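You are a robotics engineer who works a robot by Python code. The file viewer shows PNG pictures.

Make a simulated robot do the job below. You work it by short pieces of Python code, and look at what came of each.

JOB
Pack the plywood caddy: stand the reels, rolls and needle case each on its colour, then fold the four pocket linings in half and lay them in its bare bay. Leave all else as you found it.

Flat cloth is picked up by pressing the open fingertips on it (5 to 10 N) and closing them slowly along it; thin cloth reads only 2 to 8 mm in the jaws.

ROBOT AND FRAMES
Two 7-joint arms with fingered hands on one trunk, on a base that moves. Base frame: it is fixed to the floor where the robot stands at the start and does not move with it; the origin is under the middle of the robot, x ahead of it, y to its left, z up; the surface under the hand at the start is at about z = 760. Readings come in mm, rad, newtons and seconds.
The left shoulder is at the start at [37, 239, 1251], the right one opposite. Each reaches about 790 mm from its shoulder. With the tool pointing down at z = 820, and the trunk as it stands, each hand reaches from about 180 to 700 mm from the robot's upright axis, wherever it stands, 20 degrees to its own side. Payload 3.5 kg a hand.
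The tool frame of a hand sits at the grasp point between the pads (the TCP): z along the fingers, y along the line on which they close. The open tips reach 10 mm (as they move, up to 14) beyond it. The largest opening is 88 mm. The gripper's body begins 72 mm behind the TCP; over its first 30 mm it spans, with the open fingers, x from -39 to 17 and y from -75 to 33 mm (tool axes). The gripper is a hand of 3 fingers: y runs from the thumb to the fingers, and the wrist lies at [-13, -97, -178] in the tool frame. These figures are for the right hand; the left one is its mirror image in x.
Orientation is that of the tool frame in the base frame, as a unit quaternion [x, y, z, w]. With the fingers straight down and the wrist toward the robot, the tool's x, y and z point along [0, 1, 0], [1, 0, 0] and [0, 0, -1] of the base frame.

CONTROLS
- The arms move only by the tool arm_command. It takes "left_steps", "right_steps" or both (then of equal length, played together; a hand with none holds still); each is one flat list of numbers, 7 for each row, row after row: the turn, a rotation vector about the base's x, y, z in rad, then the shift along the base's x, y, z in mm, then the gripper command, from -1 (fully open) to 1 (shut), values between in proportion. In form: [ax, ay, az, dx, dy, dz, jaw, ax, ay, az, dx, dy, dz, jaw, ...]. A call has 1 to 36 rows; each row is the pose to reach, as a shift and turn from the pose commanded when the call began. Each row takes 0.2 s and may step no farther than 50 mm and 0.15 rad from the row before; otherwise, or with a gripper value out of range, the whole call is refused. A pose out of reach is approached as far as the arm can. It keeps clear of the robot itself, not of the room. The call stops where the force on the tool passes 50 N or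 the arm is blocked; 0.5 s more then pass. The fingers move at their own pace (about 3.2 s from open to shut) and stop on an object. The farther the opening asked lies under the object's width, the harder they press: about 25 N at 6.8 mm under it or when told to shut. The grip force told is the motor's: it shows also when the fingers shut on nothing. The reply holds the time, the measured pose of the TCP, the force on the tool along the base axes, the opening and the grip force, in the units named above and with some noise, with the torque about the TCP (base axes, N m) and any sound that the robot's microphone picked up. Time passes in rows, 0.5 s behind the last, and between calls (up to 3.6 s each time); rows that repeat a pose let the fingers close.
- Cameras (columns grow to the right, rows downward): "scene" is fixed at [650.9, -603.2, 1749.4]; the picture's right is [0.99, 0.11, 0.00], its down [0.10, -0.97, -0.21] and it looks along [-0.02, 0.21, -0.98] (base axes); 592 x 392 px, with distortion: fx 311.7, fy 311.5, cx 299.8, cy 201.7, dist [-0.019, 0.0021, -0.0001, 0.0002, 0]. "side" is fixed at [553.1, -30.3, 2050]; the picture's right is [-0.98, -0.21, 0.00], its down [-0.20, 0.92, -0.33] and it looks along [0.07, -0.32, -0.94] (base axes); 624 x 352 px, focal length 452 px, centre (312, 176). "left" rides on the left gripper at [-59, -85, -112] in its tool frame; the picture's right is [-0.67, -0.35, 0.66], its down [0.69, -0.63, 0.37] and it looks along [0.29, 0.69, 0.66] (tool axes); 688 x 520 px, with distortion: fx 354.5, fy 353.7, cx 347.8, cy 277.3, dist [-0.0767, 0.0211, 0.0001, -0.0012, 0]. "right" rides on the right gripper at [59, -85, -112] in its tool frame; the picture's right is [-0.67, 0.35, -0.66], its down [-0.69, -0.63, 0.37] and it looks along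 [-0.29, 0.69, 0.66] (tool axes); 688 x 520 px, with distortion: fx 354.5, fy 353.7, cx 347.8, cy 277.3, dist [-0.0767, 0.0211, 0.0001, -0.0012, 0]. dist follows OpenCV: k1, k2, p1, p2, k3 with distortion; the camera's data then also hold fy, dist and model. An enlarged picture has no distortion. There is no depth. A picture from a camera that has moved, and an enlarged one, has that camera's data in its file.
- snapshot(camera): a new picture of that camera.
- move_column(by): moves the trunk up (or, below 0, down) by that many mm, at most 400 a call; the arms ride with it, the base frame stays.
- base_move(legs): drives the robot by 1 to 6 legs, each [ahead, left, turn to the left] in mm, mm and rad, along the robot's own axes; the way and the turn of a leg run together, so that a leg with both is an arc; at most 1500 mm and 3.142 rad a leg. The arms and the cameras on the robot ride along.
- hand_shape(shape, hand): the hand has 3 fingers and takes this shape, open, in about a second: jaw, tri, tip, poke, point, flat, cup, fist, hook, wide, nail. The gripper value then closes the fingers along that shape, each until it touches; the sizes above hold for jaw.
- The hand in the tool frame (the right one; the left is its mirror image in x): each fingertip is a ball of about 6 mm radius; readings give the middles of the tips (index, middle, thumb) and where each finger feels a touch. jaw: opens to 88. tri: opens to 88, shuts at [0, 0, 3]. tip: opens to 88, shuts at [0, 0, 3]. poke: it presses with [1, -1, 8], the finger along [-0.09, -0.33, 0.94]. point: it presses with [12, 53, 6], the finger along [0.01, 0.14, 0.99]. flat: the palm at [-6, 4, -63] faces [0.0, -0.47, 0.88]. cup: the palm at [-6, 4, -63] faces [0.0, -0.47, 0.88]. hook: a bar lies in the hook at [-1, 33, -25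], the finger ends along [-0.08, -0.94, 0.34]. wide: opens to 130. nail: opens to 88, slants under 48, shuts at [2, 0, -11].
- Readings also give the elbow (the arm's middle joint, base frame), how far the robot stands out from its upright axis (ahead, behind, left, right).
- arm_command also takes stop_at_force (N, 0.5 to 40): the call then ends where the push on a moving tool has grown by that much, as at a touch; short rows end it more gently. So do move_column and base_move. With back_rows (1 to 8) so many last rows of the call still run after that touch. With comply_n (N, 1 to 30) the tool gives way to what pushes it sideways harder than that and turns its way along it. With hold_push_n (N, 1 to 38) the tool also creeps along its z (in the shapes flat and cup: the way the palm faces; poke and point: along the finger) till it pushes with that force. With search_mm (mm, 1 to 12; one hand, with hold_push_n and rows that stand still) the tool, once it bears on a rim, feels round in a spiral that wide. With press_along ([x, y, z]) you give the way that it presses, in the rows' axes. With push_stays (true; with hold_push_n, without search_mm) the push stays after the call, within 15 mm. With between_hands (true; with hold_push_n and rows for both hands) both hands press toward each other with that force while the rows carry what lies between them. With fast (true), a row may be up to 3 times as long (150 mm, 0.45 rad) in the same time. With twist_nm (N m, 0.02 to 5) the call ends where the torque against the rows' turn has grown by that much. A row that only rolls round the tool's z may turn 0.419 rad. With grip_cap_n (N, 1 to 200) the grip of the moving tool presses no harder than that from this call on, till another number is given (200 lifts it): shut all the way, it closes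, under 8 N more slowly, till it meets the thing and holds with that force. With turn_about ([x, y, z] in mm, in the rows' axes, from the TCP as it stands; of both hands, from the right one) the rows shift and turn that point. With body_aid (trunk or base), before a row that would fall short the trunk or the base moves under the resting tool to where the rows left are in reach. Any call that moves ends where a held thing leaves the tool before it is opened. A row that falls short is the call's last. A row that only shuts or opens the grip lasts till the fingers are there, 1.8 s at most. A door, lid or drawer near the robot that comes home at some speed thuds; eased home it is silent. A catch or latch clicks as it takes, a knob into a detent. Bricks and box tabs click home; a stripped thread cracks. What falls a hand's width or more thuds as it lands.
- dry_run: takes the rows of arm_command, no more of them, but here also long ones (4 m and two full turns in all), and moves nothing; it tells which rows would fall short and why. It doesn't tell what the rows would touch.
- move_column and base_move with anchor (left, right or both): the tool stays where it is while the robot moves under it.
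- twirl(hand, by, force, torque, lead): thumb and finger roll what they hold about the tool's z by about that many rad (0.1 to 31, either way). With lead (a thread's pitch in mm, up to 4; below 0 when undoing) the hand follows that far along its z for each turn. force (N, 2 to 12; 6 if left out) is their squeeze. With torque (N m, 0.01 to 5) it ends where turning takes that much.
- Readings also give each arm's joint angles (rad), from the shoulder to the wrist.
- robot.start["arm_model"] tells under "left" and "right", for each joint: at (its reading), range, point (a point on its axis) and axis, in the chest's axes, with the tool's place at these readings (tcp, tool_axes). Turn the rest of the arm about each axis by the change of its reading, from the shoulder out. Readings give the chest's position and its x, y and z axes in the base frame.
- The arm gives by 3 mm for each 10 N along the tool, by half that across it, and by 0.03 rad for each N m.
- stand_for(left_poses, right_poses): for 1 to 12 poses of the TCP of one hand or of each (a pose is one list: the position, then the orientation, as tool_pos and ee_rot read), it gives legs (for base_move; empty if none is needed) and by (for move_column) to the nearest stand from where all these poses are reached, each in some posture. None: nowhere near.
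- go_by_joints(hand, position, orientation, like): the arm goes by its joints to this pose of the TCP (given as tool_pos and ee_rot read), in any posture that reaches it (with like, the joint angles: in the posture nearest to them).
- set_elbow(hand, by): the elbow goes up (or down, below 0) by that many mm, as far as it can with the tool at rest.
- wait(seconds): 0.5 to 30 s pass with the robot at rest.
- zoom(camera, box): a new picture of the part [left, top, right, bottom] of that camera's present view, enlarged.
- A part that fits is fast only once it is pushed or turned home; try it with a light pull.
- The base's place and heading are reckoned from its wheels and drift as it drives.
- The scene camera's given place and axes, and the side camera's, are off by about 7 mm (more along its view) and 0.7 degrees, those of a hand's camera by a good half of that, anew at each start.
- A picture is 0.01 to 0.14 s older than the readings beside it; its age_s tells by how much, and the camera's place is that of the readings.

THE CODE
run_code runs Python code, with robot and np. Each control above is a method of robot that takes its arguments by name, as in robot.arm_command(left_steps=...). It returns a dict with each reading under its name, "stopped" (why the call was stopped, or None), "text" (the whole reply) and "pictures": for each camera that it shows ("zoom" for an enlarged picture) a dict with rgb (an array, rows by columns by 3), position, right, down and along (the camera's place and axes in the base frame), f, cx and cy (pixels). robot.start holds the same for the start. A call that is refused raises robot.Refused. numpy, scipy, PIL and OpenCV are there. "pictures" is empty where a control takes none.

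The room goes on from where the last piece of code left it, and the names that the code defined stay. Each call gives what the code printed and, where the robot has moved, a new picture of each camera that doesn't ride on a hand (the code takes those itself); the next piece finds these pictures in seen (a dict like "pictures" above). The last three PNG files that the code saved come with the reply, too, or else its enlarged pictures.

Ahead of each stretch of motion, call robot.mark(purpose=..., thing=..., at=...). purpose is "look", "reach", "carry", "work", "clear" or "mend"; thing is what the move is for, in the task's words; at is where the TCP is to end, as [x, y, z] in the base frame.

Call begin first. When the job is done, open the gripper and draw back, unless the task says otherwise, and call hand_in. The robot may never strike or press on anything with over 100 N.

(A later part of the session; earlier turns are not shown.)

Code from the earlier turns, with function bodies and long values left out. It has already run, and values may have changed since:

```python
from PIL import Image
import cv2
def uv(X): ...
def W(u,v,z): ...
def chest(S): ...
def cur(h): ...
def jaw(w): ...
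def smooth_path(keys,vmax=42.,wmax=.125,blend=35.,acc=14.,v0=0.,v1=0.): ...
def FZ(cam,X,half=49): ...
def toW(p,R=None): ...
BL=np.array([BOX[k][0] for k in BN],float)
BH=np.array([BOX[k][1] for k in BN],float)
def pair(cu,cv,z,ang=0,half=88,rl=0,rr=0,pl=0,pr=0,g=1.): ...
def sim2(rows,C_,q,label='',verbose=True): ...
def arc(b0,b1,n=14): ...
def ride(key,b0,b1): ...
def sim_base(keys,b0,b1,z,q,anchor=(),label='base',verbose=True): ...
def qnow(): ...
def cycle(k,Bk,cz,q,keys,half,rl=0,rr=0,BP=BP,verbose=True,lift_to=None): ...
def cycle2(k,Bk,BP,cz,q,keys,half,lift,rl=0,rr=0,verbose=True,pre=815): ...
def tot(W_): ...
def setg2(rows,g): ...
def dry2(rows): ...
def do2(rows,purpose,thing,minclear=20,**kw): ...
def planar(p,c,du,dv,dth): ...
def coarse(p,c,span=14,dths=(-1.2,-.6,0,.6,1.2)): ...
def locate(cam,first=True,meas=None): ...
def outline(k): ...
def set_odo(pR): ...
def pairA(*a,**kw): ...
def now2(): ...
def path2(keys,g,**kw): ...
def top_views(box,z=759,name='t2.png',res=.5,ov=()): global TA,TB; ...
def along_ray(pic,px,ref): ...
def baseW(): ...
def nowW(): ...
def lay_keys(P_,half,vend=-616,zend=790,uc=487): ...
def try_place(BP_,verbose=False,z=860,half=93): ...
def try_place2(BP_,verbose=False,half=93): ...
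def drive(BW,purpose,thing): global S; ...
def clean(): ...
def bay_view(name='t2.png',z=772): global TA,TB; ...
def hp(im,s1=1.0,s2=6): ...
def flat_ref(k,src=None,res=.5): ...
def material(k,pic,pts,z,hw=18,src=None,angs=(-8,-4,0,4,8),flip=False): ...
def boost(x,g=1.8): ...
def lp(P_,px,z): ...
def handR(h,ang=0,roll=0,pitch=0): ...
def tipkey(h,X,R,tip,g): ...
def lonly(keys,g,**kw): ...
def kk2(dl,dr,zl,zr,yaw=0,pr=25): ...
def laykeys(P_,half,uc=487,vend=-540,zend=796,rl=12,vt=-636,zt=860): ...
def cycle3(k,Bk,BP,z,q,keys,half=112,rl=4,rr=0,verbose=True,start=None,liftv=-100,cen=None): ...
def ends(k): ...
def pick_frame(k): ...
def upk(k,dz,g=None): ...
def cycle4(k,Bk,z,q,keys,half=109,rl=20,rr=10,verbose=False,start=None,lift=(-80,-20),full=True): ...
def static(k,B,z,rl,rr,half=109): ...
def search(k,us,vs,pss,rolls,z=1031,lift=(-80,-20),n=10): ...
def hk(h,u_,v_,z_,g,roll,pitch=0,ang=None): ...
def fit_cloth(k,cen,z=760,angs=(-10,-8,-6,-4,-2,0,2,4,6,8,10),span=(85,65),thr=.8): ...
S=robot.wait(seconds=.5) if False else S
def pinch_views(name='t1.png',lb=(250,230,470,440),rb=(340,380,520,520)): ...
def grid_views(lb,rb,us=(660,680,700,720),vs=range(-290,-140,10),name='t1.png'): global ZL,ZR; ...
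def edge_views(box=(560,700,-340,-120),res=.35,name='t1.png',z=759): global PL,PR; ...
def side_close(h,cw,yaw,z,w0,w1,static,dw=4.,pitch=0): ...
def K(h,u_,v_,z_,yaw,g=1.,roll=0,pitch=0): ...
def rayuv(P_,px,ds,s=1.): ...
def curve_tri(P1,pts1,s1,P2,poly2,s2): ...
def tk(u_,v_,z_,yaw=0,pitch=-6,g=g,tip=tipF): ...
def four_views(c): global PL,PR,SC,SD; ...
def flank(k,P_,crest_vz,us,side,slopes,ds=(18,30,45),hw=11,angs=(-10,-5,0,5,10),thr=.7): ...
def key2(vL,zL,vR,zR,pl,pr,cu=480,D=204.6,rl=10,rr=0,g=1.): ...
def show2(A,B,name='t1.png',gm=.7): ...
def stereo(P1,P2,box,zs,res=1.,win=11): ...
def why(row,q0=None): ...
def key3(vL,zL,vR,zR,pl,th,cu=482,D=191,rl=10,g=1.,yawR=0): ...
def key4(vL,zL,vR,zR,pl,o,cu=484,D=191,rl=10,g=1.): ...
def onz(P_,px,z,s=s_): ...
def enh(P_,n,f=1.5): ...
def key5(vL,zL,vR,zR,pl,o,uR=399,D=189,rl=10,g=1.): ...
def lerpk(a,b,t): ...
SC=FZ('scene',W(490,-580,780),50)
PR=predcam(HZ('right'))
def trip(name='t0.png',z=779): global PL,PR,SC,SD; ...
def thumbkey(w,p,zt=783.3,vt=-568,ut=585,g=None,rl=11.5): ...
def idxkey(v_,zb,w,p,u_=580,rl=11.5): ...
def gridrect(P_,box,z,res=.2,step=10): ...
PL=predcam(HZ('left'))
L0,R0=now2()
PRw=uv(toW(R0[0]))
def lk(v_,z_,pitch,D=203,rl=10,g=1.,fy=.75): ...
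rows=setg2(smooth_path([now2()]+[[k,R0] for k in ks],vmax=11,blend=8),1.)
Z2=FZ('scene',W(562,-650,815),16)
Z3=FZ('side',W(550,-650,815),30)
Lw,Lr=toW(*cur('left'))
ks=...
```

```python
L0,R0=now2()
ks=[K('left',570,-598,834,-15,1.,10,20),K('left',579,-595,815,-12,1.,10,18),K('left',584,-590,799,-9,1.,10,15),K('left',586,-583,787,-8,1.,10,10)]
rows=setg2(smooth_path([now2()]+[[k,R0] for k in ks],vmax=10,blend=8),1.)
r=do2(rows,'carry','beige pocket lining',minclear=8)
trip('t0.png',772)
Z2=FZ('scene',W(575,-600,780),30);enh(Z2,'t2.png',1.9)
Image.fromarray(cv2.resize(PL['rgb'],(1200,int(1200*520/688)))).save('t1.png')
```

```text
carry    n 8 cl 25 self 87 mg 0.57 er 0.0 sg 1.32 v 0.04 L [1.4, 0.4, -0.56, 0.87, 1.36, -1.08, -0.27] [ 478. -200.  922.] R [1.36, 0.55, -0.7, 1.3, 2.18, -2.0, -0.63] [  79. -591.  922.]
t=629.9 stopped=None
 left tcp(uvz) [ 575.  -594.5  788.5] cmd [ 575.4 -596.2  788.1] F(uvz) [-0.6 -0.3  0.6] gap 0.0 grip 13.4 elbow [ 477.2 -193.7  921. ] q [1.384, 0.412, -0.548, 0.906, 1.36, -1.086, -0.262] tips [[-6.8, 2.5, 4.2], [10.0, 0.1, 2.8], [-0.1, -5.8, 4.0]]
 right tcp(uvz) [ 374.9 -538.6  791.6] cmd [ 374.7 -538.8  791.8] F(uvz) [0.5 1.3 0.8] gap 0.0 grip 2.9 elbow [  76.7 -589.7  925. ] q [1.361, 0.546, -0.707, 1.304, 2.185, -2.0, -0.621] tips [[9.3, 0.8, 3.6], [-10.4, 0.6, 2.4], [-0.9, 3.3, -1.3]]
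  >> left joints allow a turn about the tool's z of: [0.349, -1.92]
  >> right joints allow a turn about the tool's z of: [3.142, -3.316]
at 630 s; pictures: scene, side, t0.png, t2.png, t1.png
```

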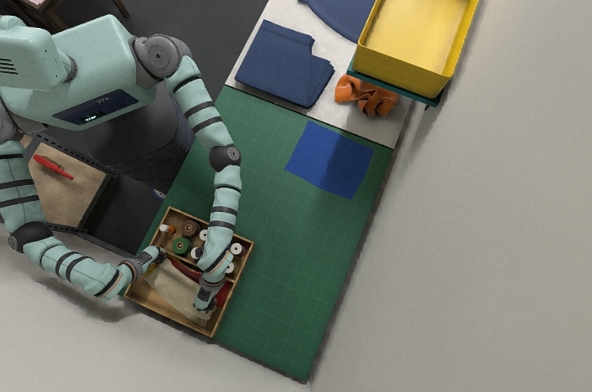

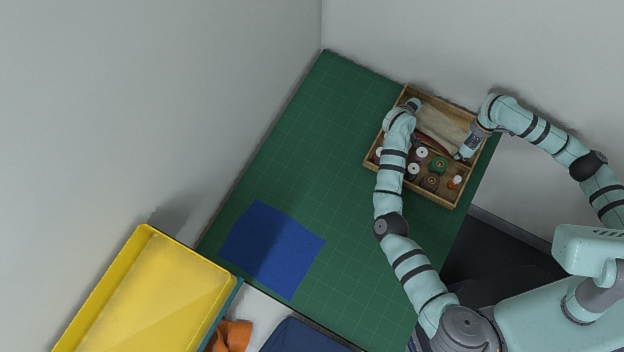

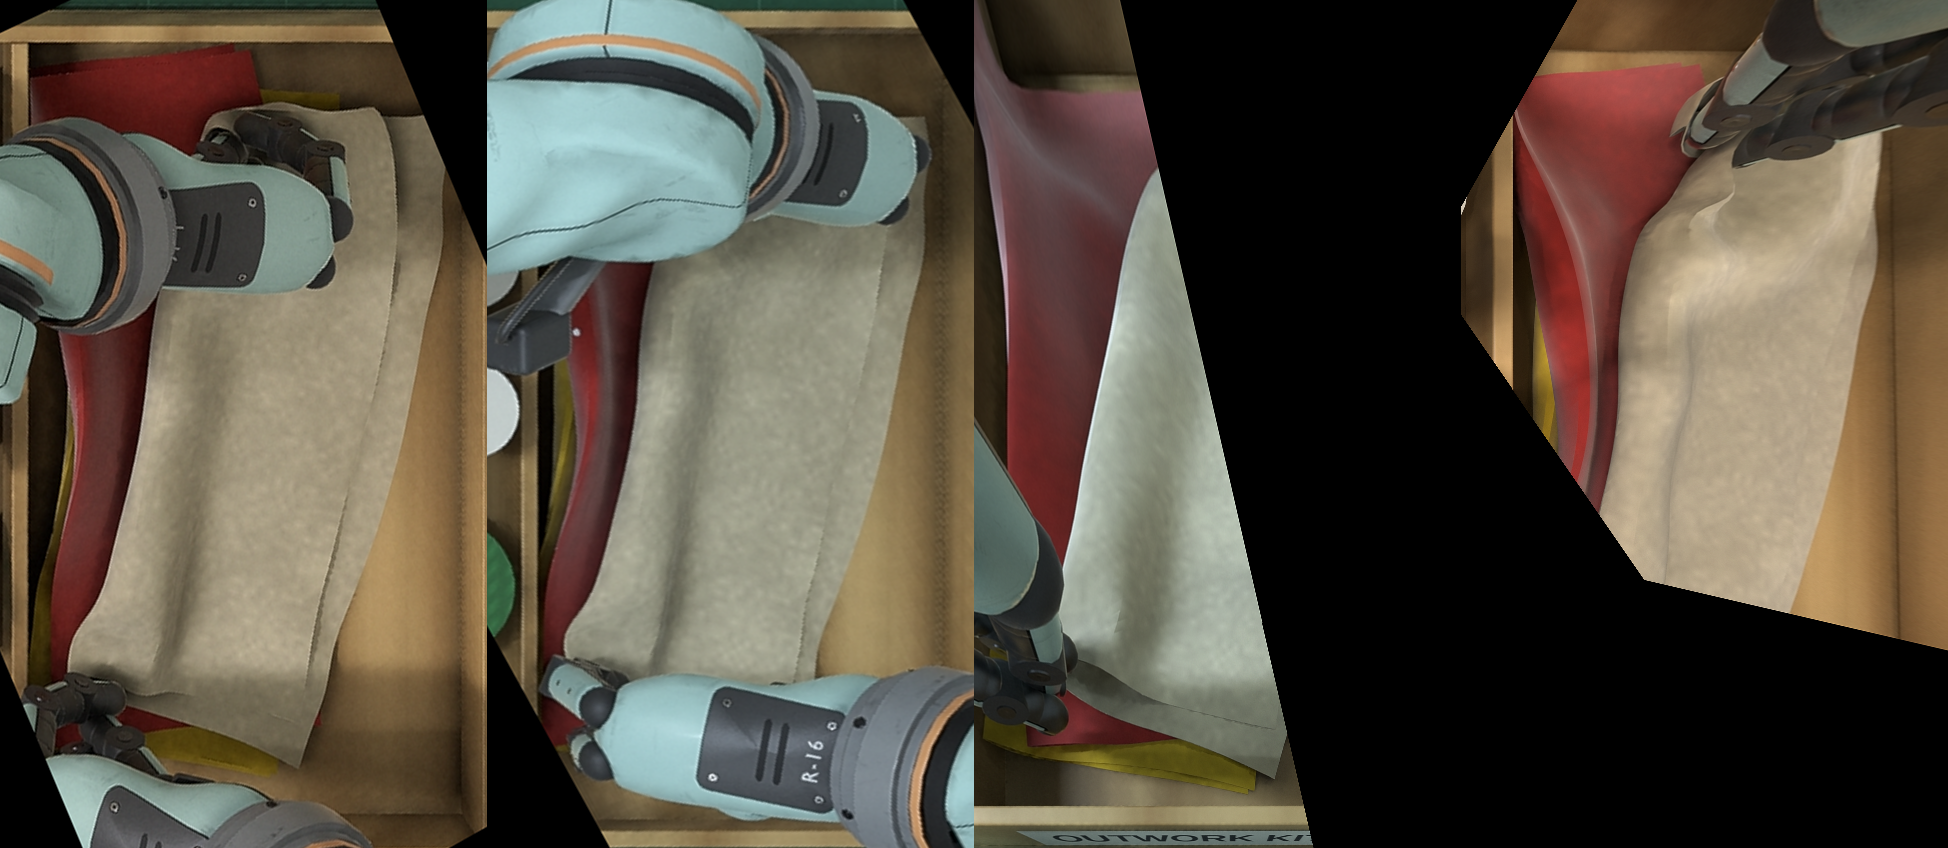

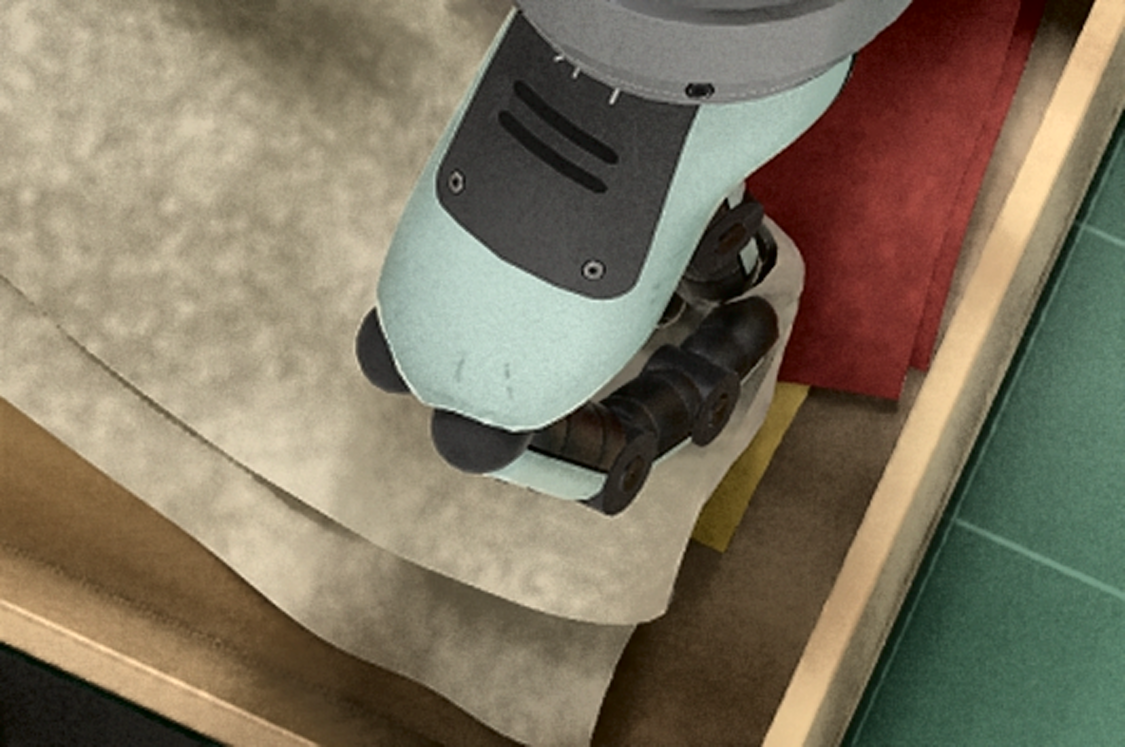

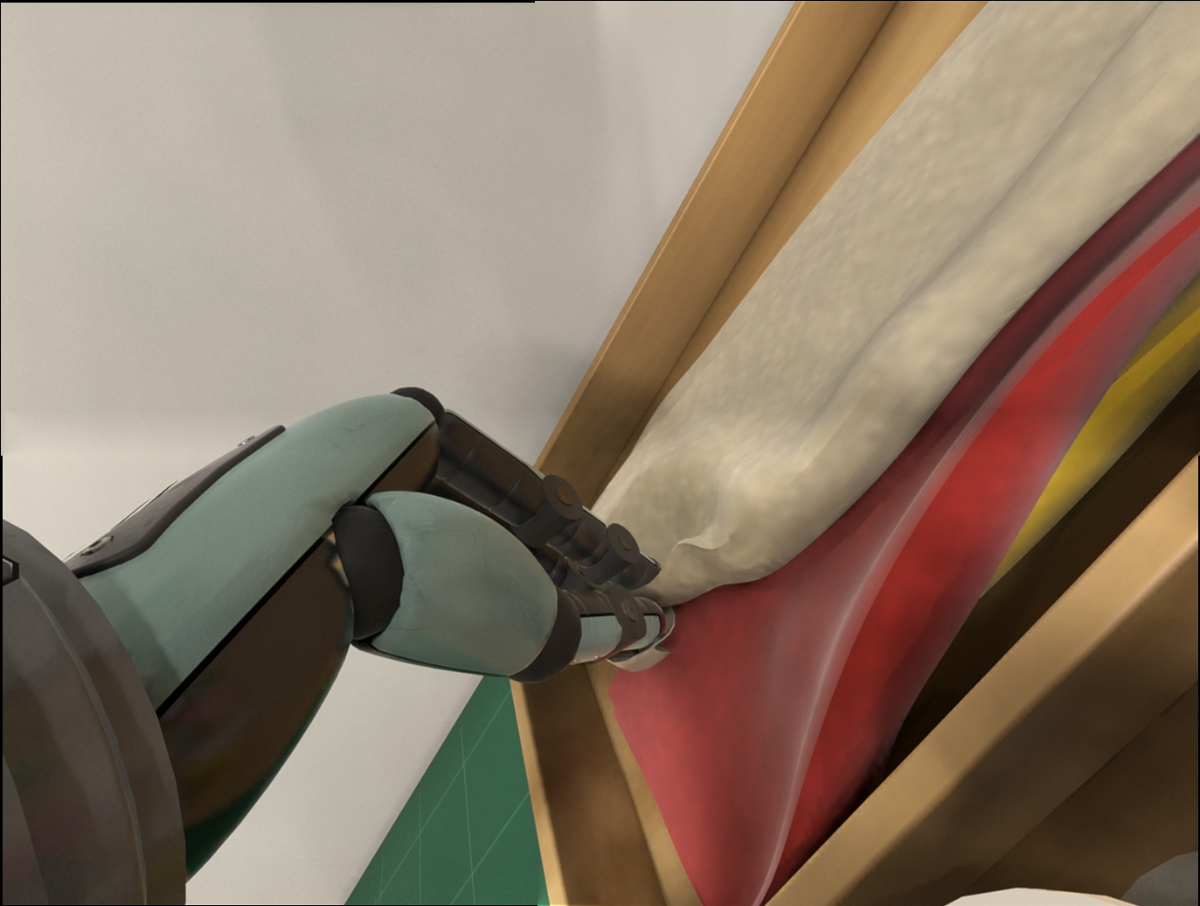

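```python
Z2=FZ('scene',W(570,-620,780),22);enh(Z2,'t2.png',1.9)
for o in material('beige',Z2,[(u_,-624) for u_ in(520,540,560,575,588)],775,hw=9,angs=(-20,-15,-10,-5,0,5,10,15,20)): print('S',o)
for o in material('beige',SC,[(u_,-595-(u_-400)*.12) for u_ in(410,440,470,500,520)],773,hw=12,angs=(-20,-15,-10,-5,0,5,10,15,20)): print('S',o)
Z3=FZ('scene',W(570,-620,780),32)
Image.fromarray(np.hstack([gridrect(Z3,(500,625,-670,-540),775,.17),cv2.resize(flat_ref('beige')[0][:250,220:],(735*220//250,736))[:736]])).save('t0.png')
```

```text
S (520, -624, 0.8, 19.0, -97.0, 10.0)
S (540, -624, 0.73, 40.0, -94.0, 10.0)
S (560, -624, 0.69, 98.0, 94.0, 20.0)
S (575, -624, 0.74, 98.0, 89.0, -5.0)
S (588, -624, 0.85, -41.5, 91.5, 5.0)
S (410, -596.2, 0.65, -110.5, -9.5, -20.0)
S (440, -599.8, 0.95, -63.5, -85.5, 10.0)
S (470, -603.4, 0.93, -33.0, -83.5, 10.0)
S (500, -607.0, 0.91, -3.0, -82.5, 10.0)
S (520, -609.4, 0.7, 17.5, -82.0, 10.0)
at 630 s; pictures: t2.png, t0.png
```

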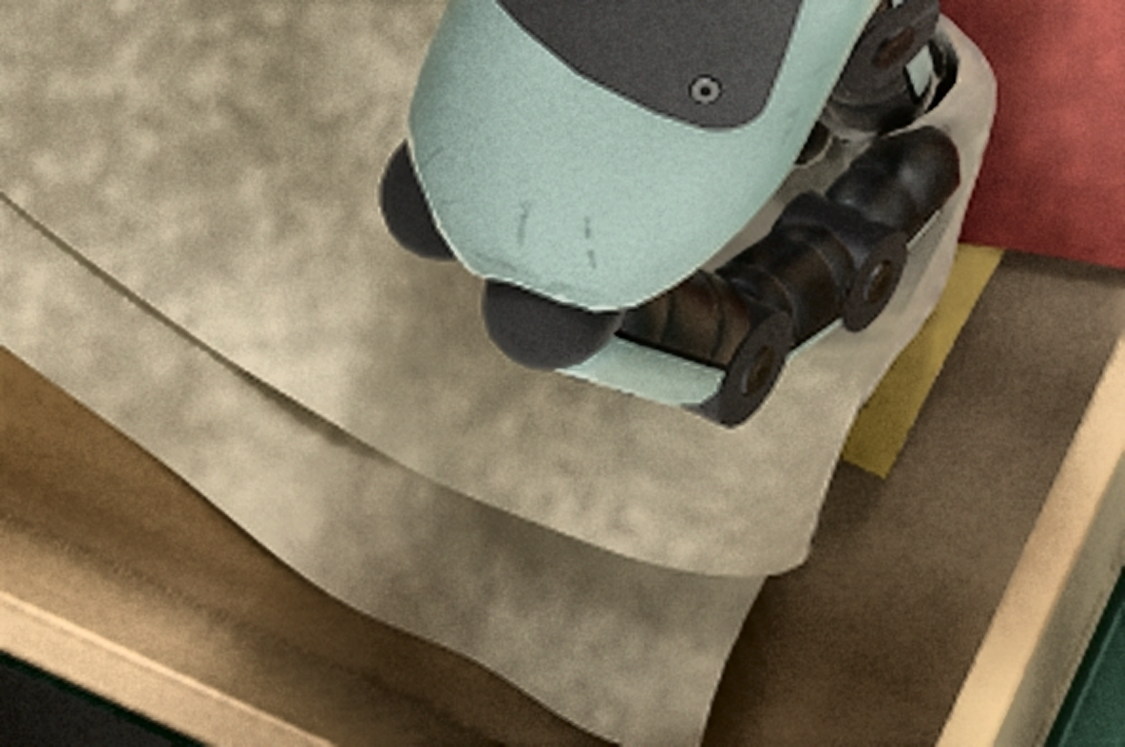

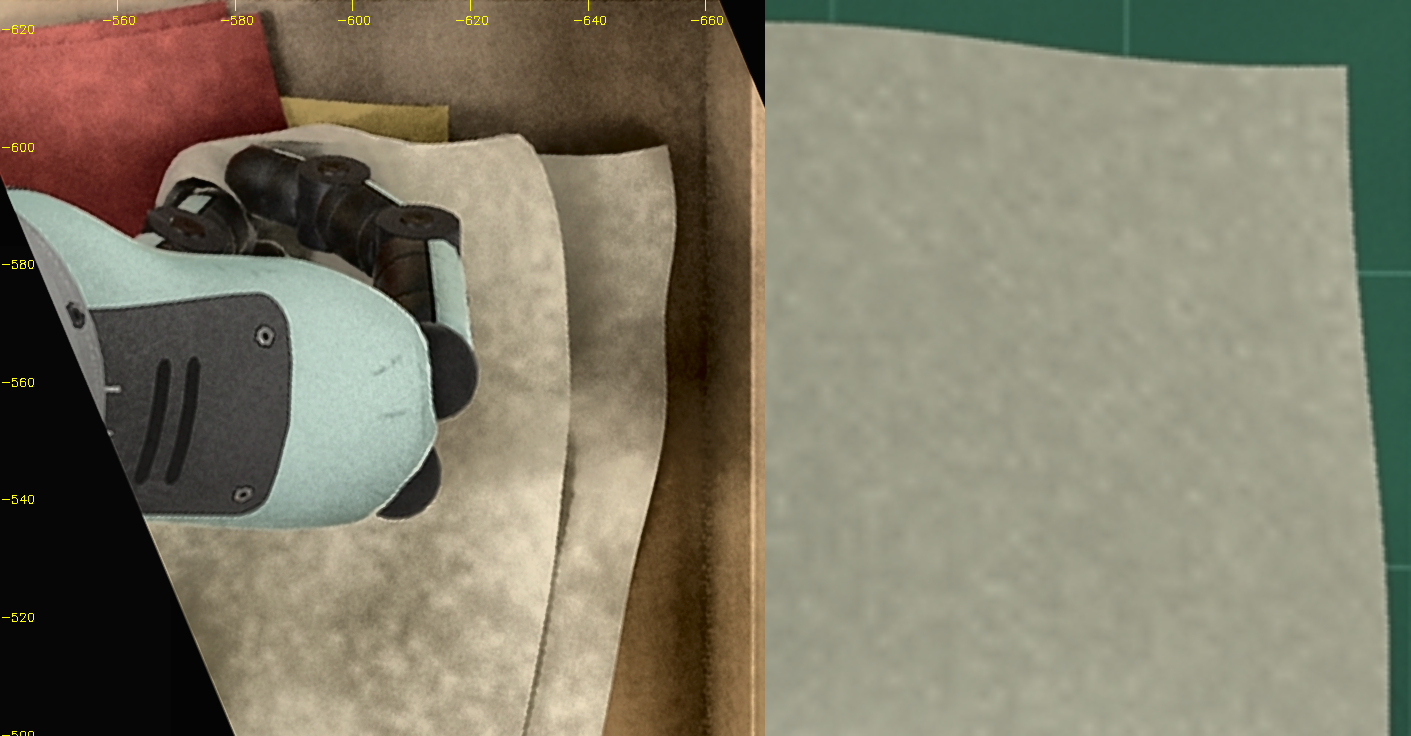

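```python
L0,R0=now2()
ks=[K('left',584,-590,793,-10,1.,10,13),K('left',579,-606,792,-14,1.,10,14),K('left',577,-606,784,-14,1.,10,12)]
rows=setg2(smooth_path([now2()]+[[k,R0] for k in ks],vmax=8,blend=5),1.)
r=do2(rows,'carry','beige pocket lining',minclear=8)
trip('t0.png',772)
Z2=FZ('scene',W(575,-620,780),28);enh(Z2,'t2.png',1.9)
```

```text
carry    n 5 cl 19 self 85 mg 0.34 er 0.0 sg 1.32 v 0.08 L [1.48, 0.31, -0.5, 0.64, 1.48, -1.04, -0.56] [ 460. -228.  937.] R [1.36, 0.55, -0.7, 1.3, 2.18, -2.0, -0.63] [  79. -591.  922.]
t=632.1 stopped=None
 left tcp(uvz) [ 564.8 -617.2  785.1] cmd [ 565.7 -618.9  785.1] F(uvz) [-0.6  1.5  0.7] gap 0.0 grip 13.9 elbow [ 460.  -219.8  934. ] q [1.454, 0.326, -0.503, 0.698, 1.463, -1.052, -0.52] tips [[-6.8, 2.5, 4.2], [10.0, 0.1, 2.8], [-0.1, -5.8, 4.0]]
 right tcp(uvz) [ 374.8 -538.7  791.6] cmd [ 374.7 -538.8  791.8] F(uvz) [0.5 1.1 0.9] gap 0.0 grip 2.8 elbow [  75.7 -590.   924. ] q [1.361, 0.546, -0.707, 1.304, 2.185, -2.0, -0.621] tips [[9.3, 0.8, 3.6], [-10.3, -0.1, 1.6], [-0.9, 3.3, -1.3]]
  >> left joints allow a turn about the tool's z of: [0.175, -1.92]
  >> right joints allow a turn about the tool's z of: [3.142, -3.316]
at 632 s; pictures: scene, side, t0.png, t2.png
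```

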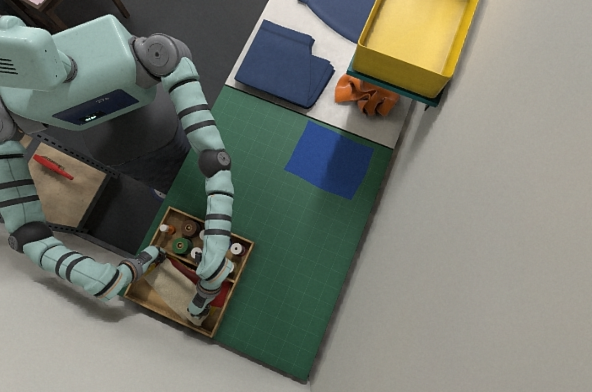

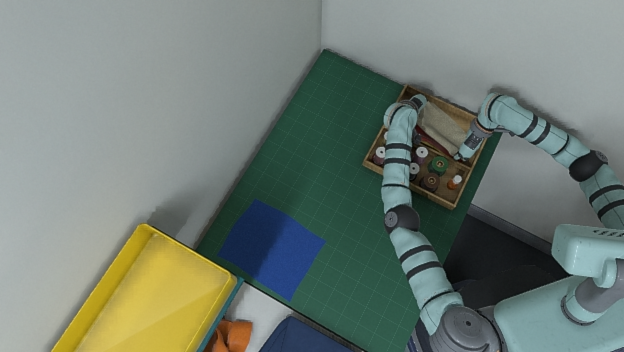

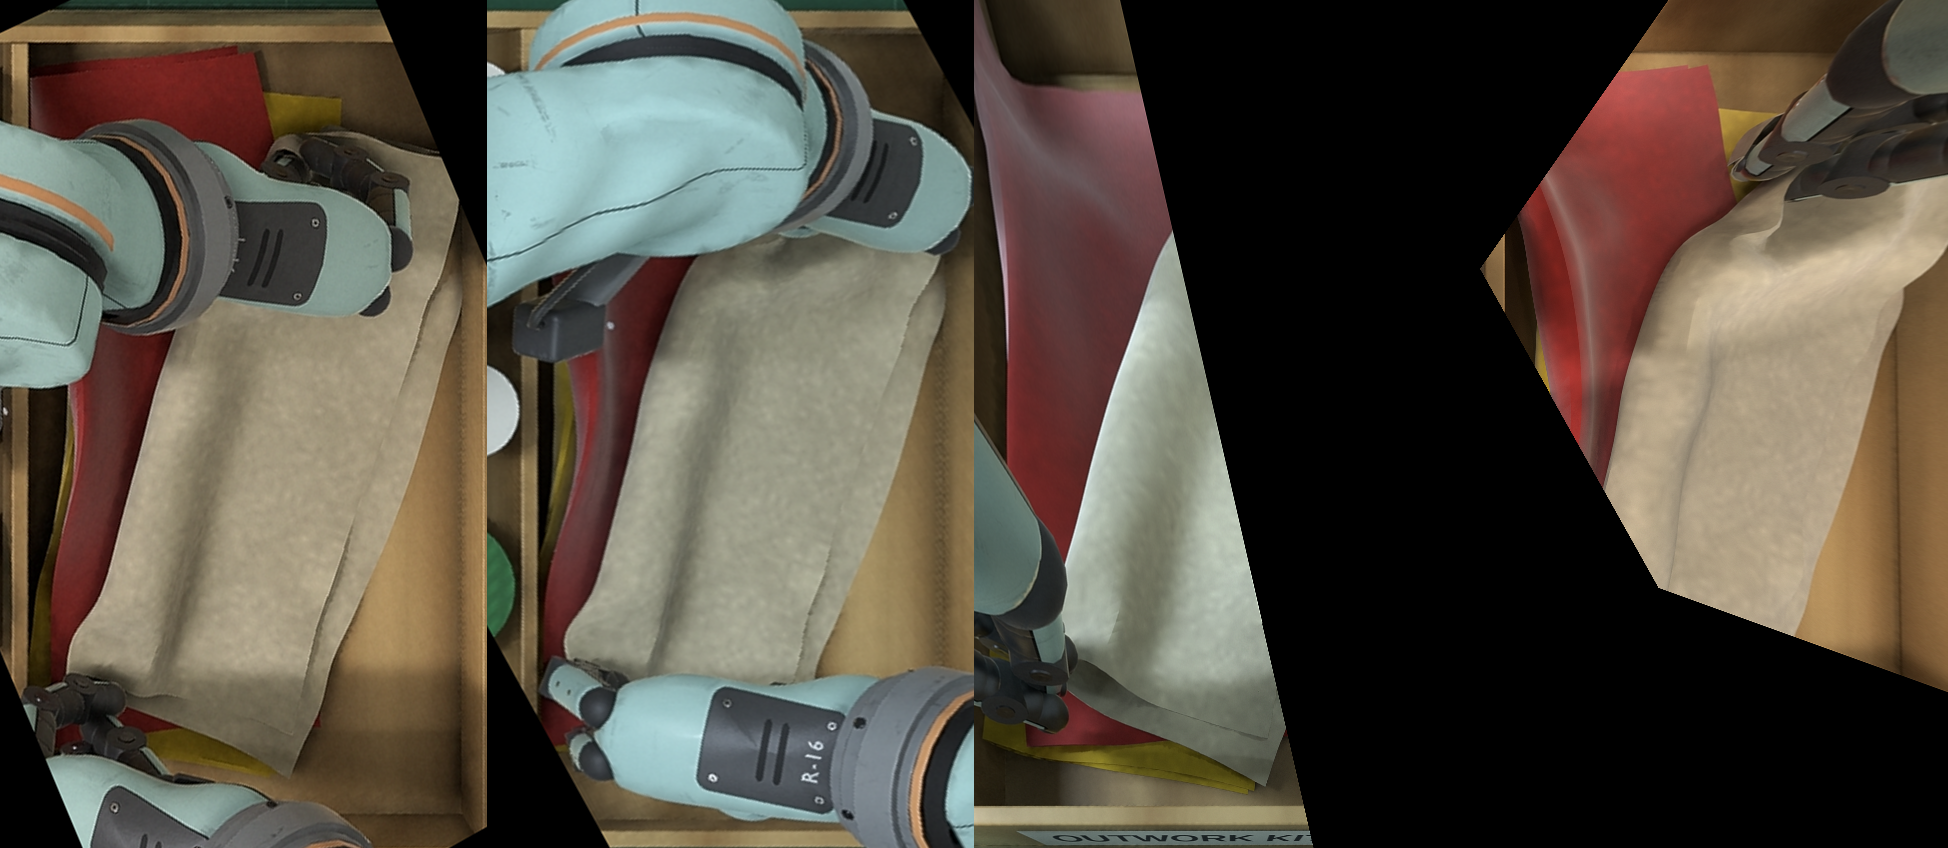

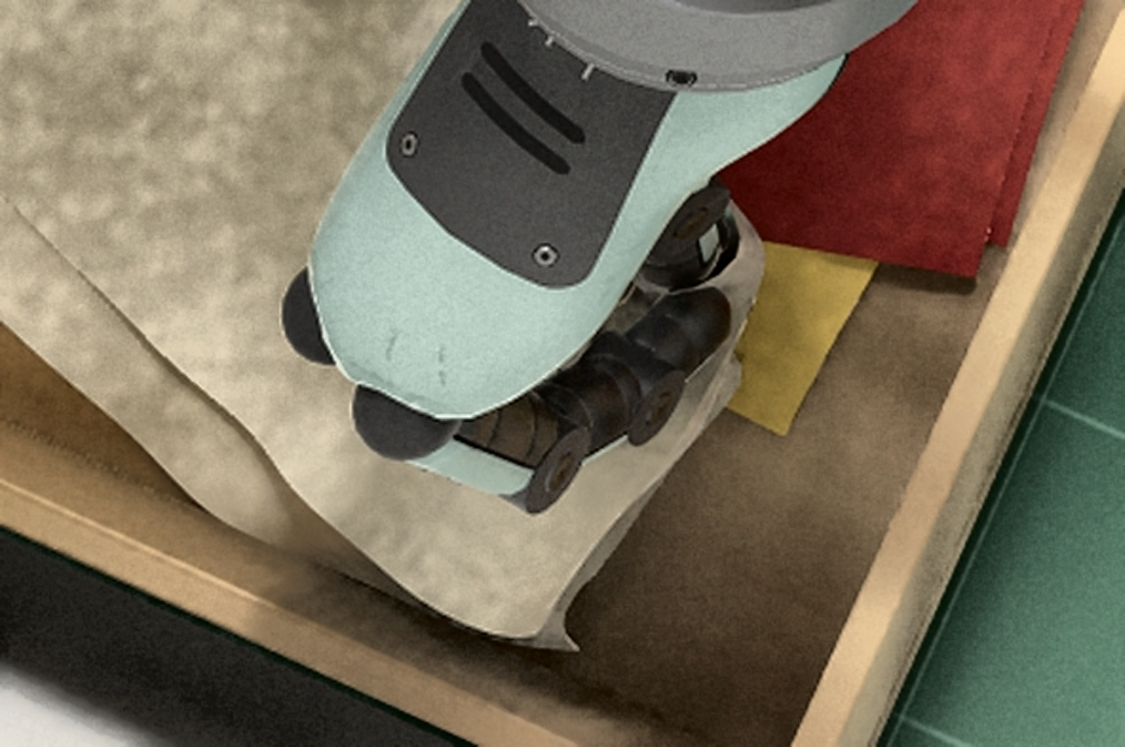

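```python
L0,R0=now2()
rows=[[(L0[0],L0[1],jaw(16)),(R0[0],R0[1],jaw(10))]]*3
rows+=[[upk(L0,d,jaw(18)),upk(R0,d,jaw(12))] for d in(4,11,22,36,48,54)]
r=do2(rows,'clear','beige pocket lining',minclear=8,grip_cap_n=200)
trip('t0.png',772)
Z2=FZ('scene',W(575,-620,780),28);enh(Z2,'t2.png',1.9)
Image.fromarray(cv2.resize(PL['rgb'],(1200,int(1200*520/688)))).save('t1.png')
```

```text
clear    n 9 cl 19 self 85 mg 0.34 er 0.0 sg 1.27 v 0.06 L [1.53, 0.35, -0.5, 0.73, 1.49, -1.15, -0.42] [ 471. -225.  956.] R [1.46, 0.6, -0.71, 1.32, 2.31, -2.06, -0.53] [  84. -601.  955.]
t=635.2 stopped=None
 left tcp(uvz) [ 565.4 -616.8  839. ] cmd [ 565.7 -618.9  839.1] F(uvz) [-0.9  2.2 -0.9] gap 19.2 grip 0.0 elbow [ 470.1 -218.8  954. ] q [1.508, 0.372, -0.494, 0.784, 1.478, -1.166, -0.387] tips [[-5.4, 14.7, 3.3], [10.2, 15.5, 3.0], [0.1, -15.7, 1.7]]
 right tcp(uvz) [ 375.  -538.9  845.8] cmd [ 374.7 -538.8  845.8] F(uvz) [-0.7 -0.1 -1. ] gap 12.6 grip 0.0 elbow [  80.8 -599.9  959. ] q [1.466, 0.595, -0.724, 1.325, 2.318, -2.054, -0.525] tips [[5.4, 12.2, 3.4], [-9.2, 11.8, 3.6], [-0.2, -11.6, 1.9]]
  >> left joints allow a turn about the tool's z of: [0.175, -1.92]
  >> right joints allow a turn about the tool's z of: [2.618, -0.873]
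at 635 s; pictures: scene, side, t0.png, t2.png, t1.png
```

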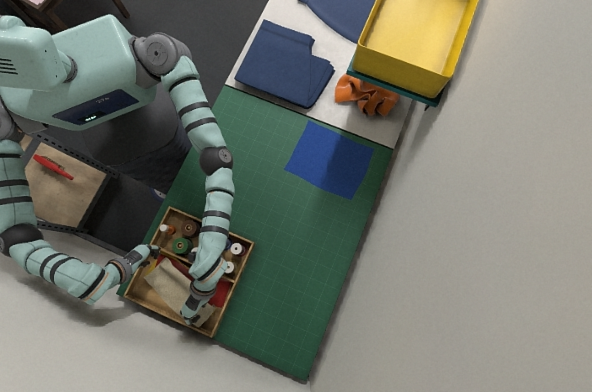

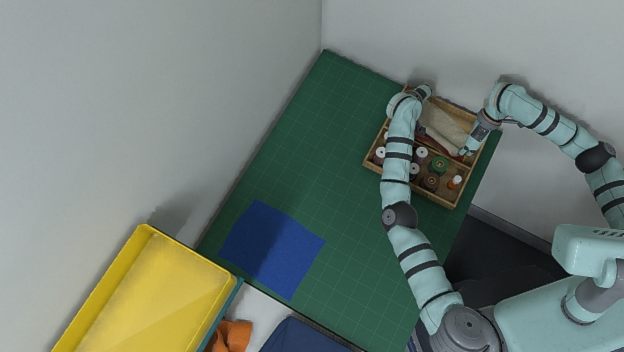

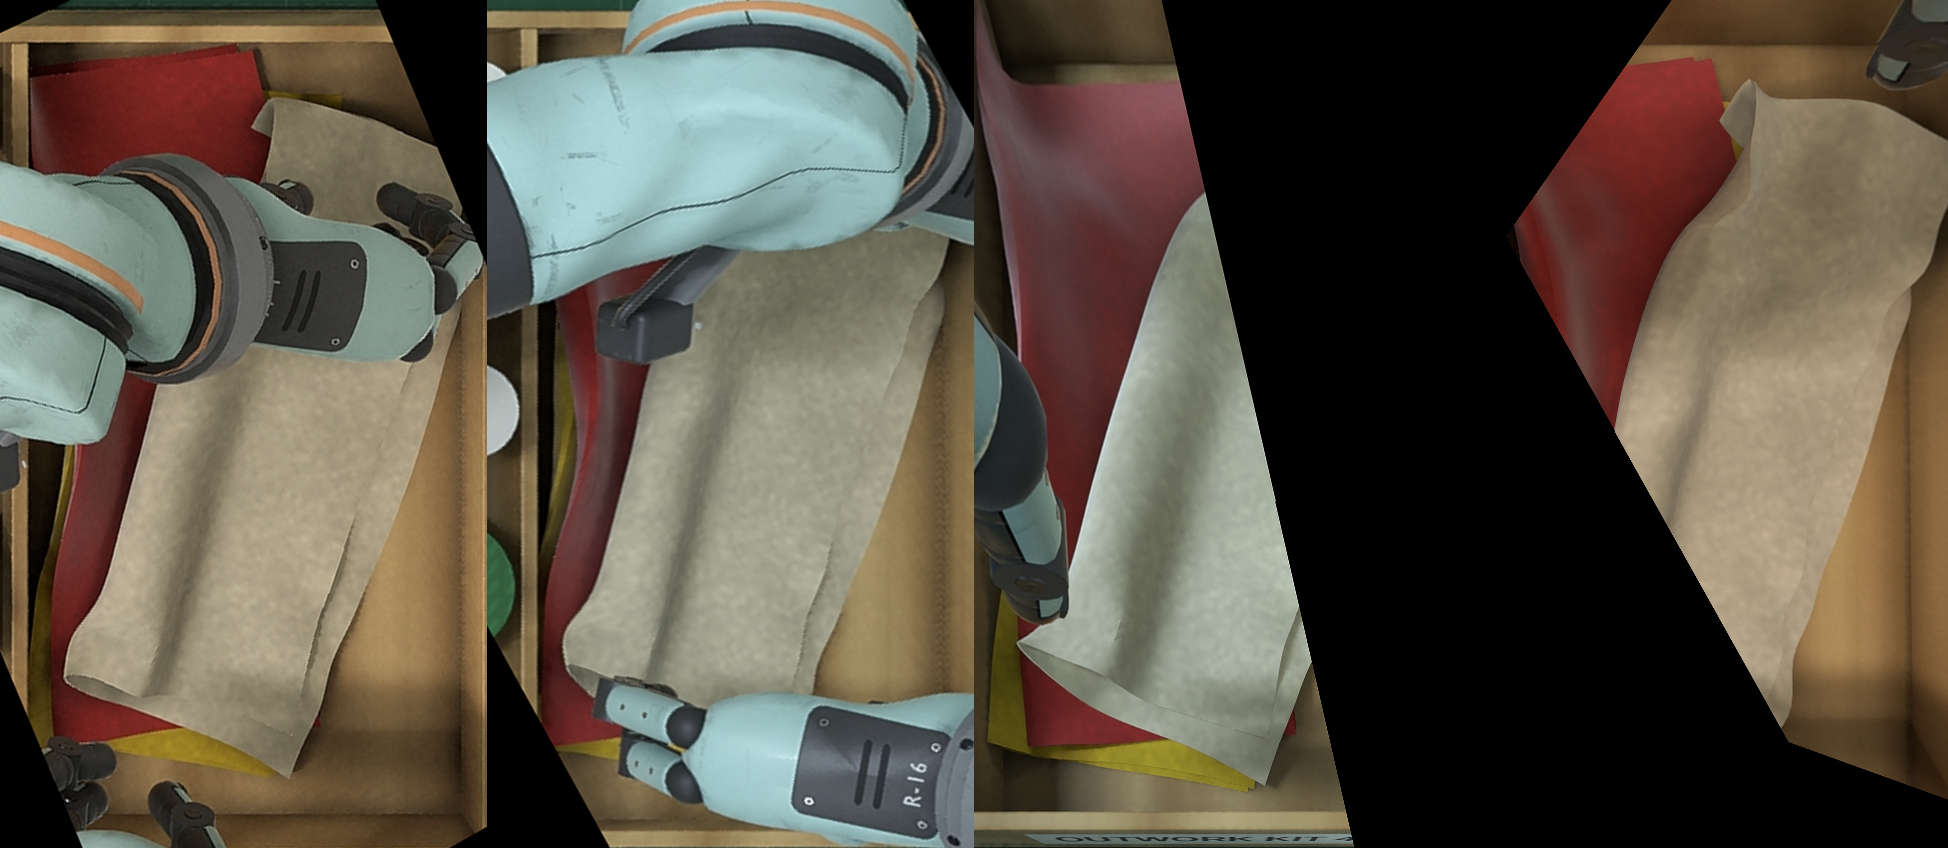

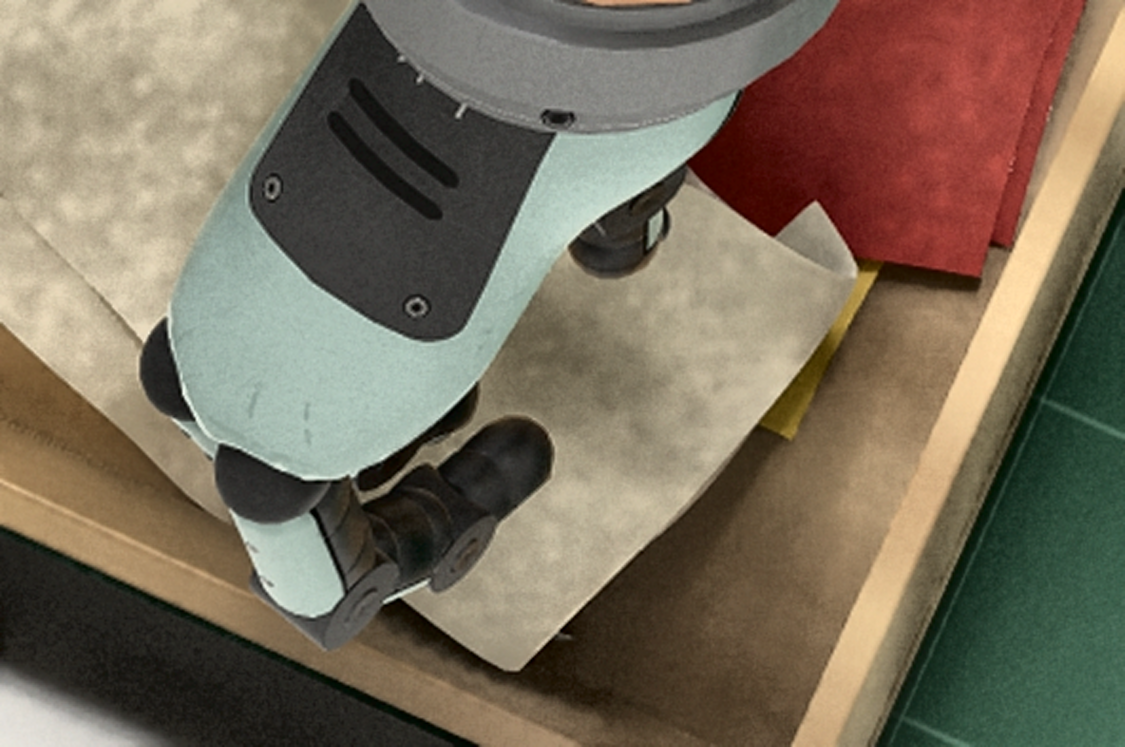

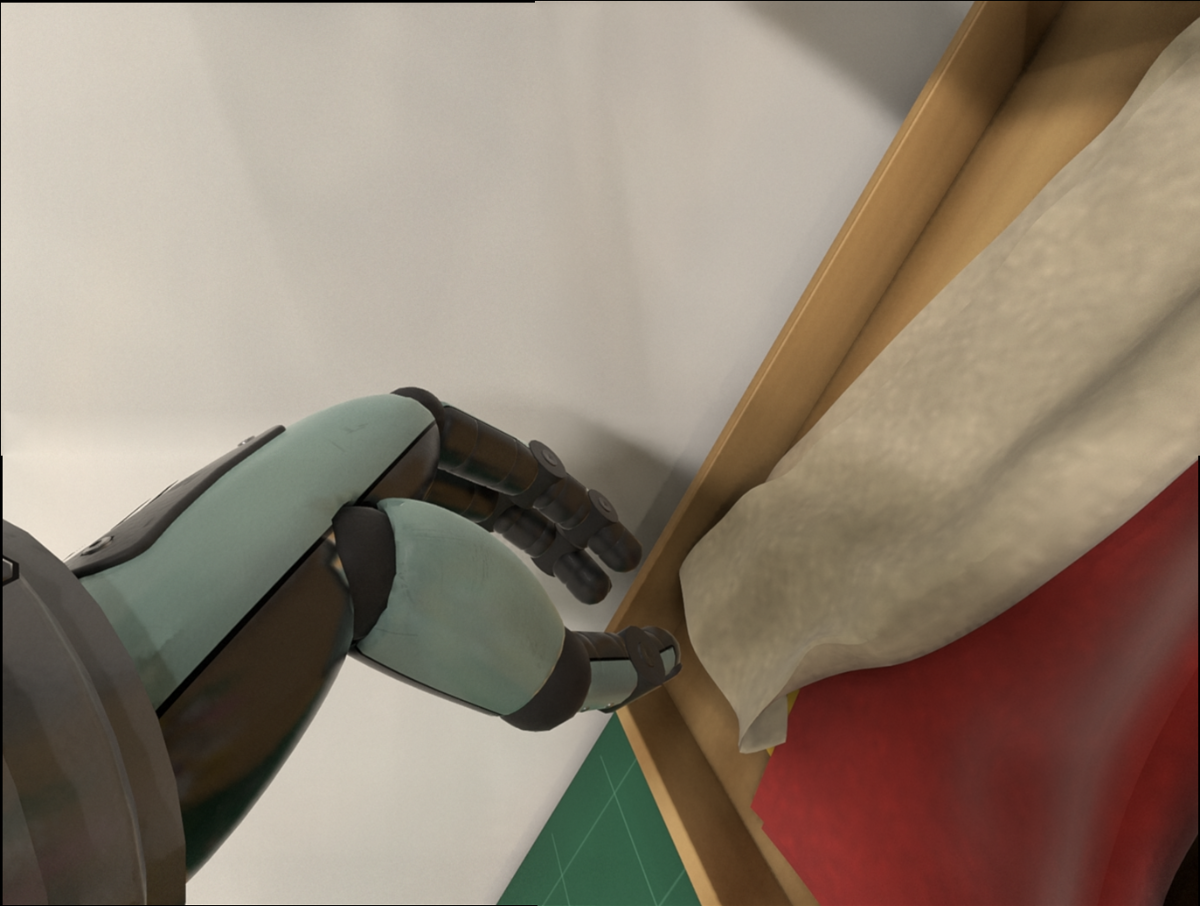

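```python
print(BL,BH)
print(baseW(),chest(S))
```

```text
[[  297.  -679.   700.]
 [  297.   118.   700.]
 [  340.  -667.   757.]
 [-2000.  -900.     0.]
 [  950. -2000.     0.]
 [  714.   103.  1040.]
 [ -900.  -690.     0.]
 [  358.  -448.   757.]
 [  476.  -482.   757.]
 [  405.  -490.   757.]] [[ 934.  118.  759.]
 [ 934. 1200.  810.]
 [ 634. -367.  795.]
 [2000. -690. 3000.]
 [1200. 2000. 3000.]
 [ 950. 1200. 1300.]
 [-390. -300. 2000.]
 [ 383. -423.  831.]
 [ 616. -388.  824.]
 [ 456. -380.  804.]]
[   7.3 -100.9  -43.2] (array([  10.2, -152.6, 1032.3]), array([[ 0.5,  0.9,  0.1],
       [-0.8,  0.5, -0.3],
       [-0.3,  0. ,  1. ]]))
at 635 s; pictures: none, as the robot has not moved
```

```python
C0=chest(S);q0=qnow()
ret=[pairA(490,-525,880,0,106,8,0,0,16,g=jaw(30)),pairA(500,-440,890,0,108,10,2,0,10,g=jaw(40))]
rows=smooth_path([now2()]+ret);q1,w=sim2(rows,C0,q0,'retreat')
res=[]
for cu in(450,490,530,570):
  for cv in(-240,-200):
    for an in(0,15,30):
        ks=[ret[-1],pairA(cu,(cv-440)/2,880,an/2,104,5,0,0,5),pairA(cu,cv,830,an,102,0,0,0,0),pairA(cu,cv,770,an,102,0,0,0,0)]
        q2,w=sim2(smooth_path(ks),C0,q1,verbose=False);res.append((cu,cv,an,w));print(cu,cv,an,np.round(w,2).tolist(),np.round(q2['right'],1).tolist())
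```

```text
retreat  n 8 cl 29 self 85 mg 0.39 er 0.0 sg 1.06 v 0.19 L [1.33, 0.81, -0.51, 1.49, 1.58, -1.64, 0.34] [544. -97. 951.] R [1.62, 0.49, -0.82, 1.4, 2.44, -2.1, -0.38] [ 127. -579.  990.]
450 -240 0 [26.49, 98.49, 0.42, 0.0, 0.64, 0.18] [1.3, 0.2, -1.0, 1.7, 2.0, -1.7, -0.2]
450 -240 15 [42.73, 98.32, 0.29, 0.0, 0.54, 0.23] [1.3, 0.2, -0.9, 1.5, 2.2, -1.9, -0.5]
450 -240 30 [33.65, 97.77, 0.15, 0.0, 0.43, 0.27] [1.4, 0.1, -0.9, 1.4, 2.4, -2.2, -0.7]
450 -200 0 [34.0, 98.44, 0.38, 0.0, 0.57, 0.2] [1.3, 0.1, -1.0, 1.7, 1.9, -1.7, -0.2]
450 -200 15 [48.65, 98.29, 0.25, 0.0, 0.5, 0.27] [1.4, 0.1, -1.0, 1.5, 2.1, -1.9, -0.4]
450 -200 30 [53.94, 97.77, 0.12, 0.0, 0.41, 0.31] [1.4, 0.1, -1.0, 1.4, 2.3, -2.1, -0.6]
490 -240 0 [28.49, 98.58, 0.42, 0.0, 0.66, 0.17] [1.4, 0.1, -0.9, 1.5, 2.0, -1.7, -0.3]
490 -240 15 [41.36, 98.33, 0.4, 0.0, 0.56, 0.21] [1.4, 0.1, -0.9, 1.3, 2.2, -2.0, -0.6]
490 -240 30 [33.55, 97.77, 0.29, 0.0, 0.46, 0.24] [1.5, 0.0, -0.9, 1.1, 2.4, -2.2, -0.8]
490 -200 0 [34.61, 98.5, 0.43, 0.0, 0.59, 0.2] [1.4, 0.0, -1.0, 1.5, 1.9, -1.7, -0.3]
490 -200 15 [47.49, 98.3, 0.4, 0.0, 0.52, 0.23] [1.4, 0.0, -0.9, 1.3, 2.1, -1.9, -0.5]
490 -200 30 [53.51, 97.76, 0.26, 0.0, 0.44, 0.27] [1.5, -0.0, -0.9, 1.1, 2.3, -2.1, -0.7]
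530 -240 0 [33.52, 98.5, 0.42, 0.0, 0.68, 0.14] [1.4, 0.0, -0.9, 1.2, 2.0, -1.7, -0.5]
530 -240 15 [40.37, 98.32, 0.38, 0.0, 0.59, 0.19] [1.5, -0.0, -0.9, 1.0, 2.2, -2.0, -0.7]
530 -240 30 [39.27, 97.77, 0.29, 0.0, 0.49, 0.21] [1.6, -0.1, -0.9, 0.7, 2.4, -2.2, -1.0]
530 -200 0 [35.57, 98.5, 0.34, 0.0, 0.61, 0.17] [1.5, -0.1, -0.9, 1.2, 2.0, -1.7, -0.4]
530 -200 15 [46.72, 98.3, 0.31, 0.0, 0.53, 0.21] [1.5, -0.1, -0.9, 1.0, 2.2, -1.9, -0.7]
530 -200 30 [53.57, 97.76, 0.22, 0.0, 0.47, 0.24] [1.6, -0.2, -0.9, 0.7, 2.3, -2.1, -0.9]
570 -240 0 [44.03, 98.47, 0.31, 0.0, 0.71, 0.15] [1.5, -0.1, -0.9, 0.9, 2.0, -1.7, -0.6]
570 -240 15 [40.21, 98.31, 0.23, 0.0, 0.62, 0.19] [1.7, -0.2, -0.8, 0.6, 2.2, -2.0, -0.9]
570 -240 30 [38.28, 97.77, -0.25, 28.02, 0.52, 0.32] [1.7, -0.2, -0.7, 0.4, 2.2, -2.2, -1.1]
570 -200 0 [38.11, 98.43, 0.23, 0.0, 0.64, 0.14] [1.6, -0.2, -0.9, 0.9, 2.0, -1.7, -0.6]
570 -200 15 [46.04, 98.29, 0.16, 0.0, 0.56, 0.19] [1.7, -0.2, -0.8, 0.6, 2.2, -1.9, -0.9]
570 -200 30 [38.91, 97.77, -0.25, 31.46, 0.48, 0.34] [1.8, -0.3, -0.8, 0.4, 2.3, -2.1, -1.1]
at 635 s; pictures: none, as the robot has not moved
```

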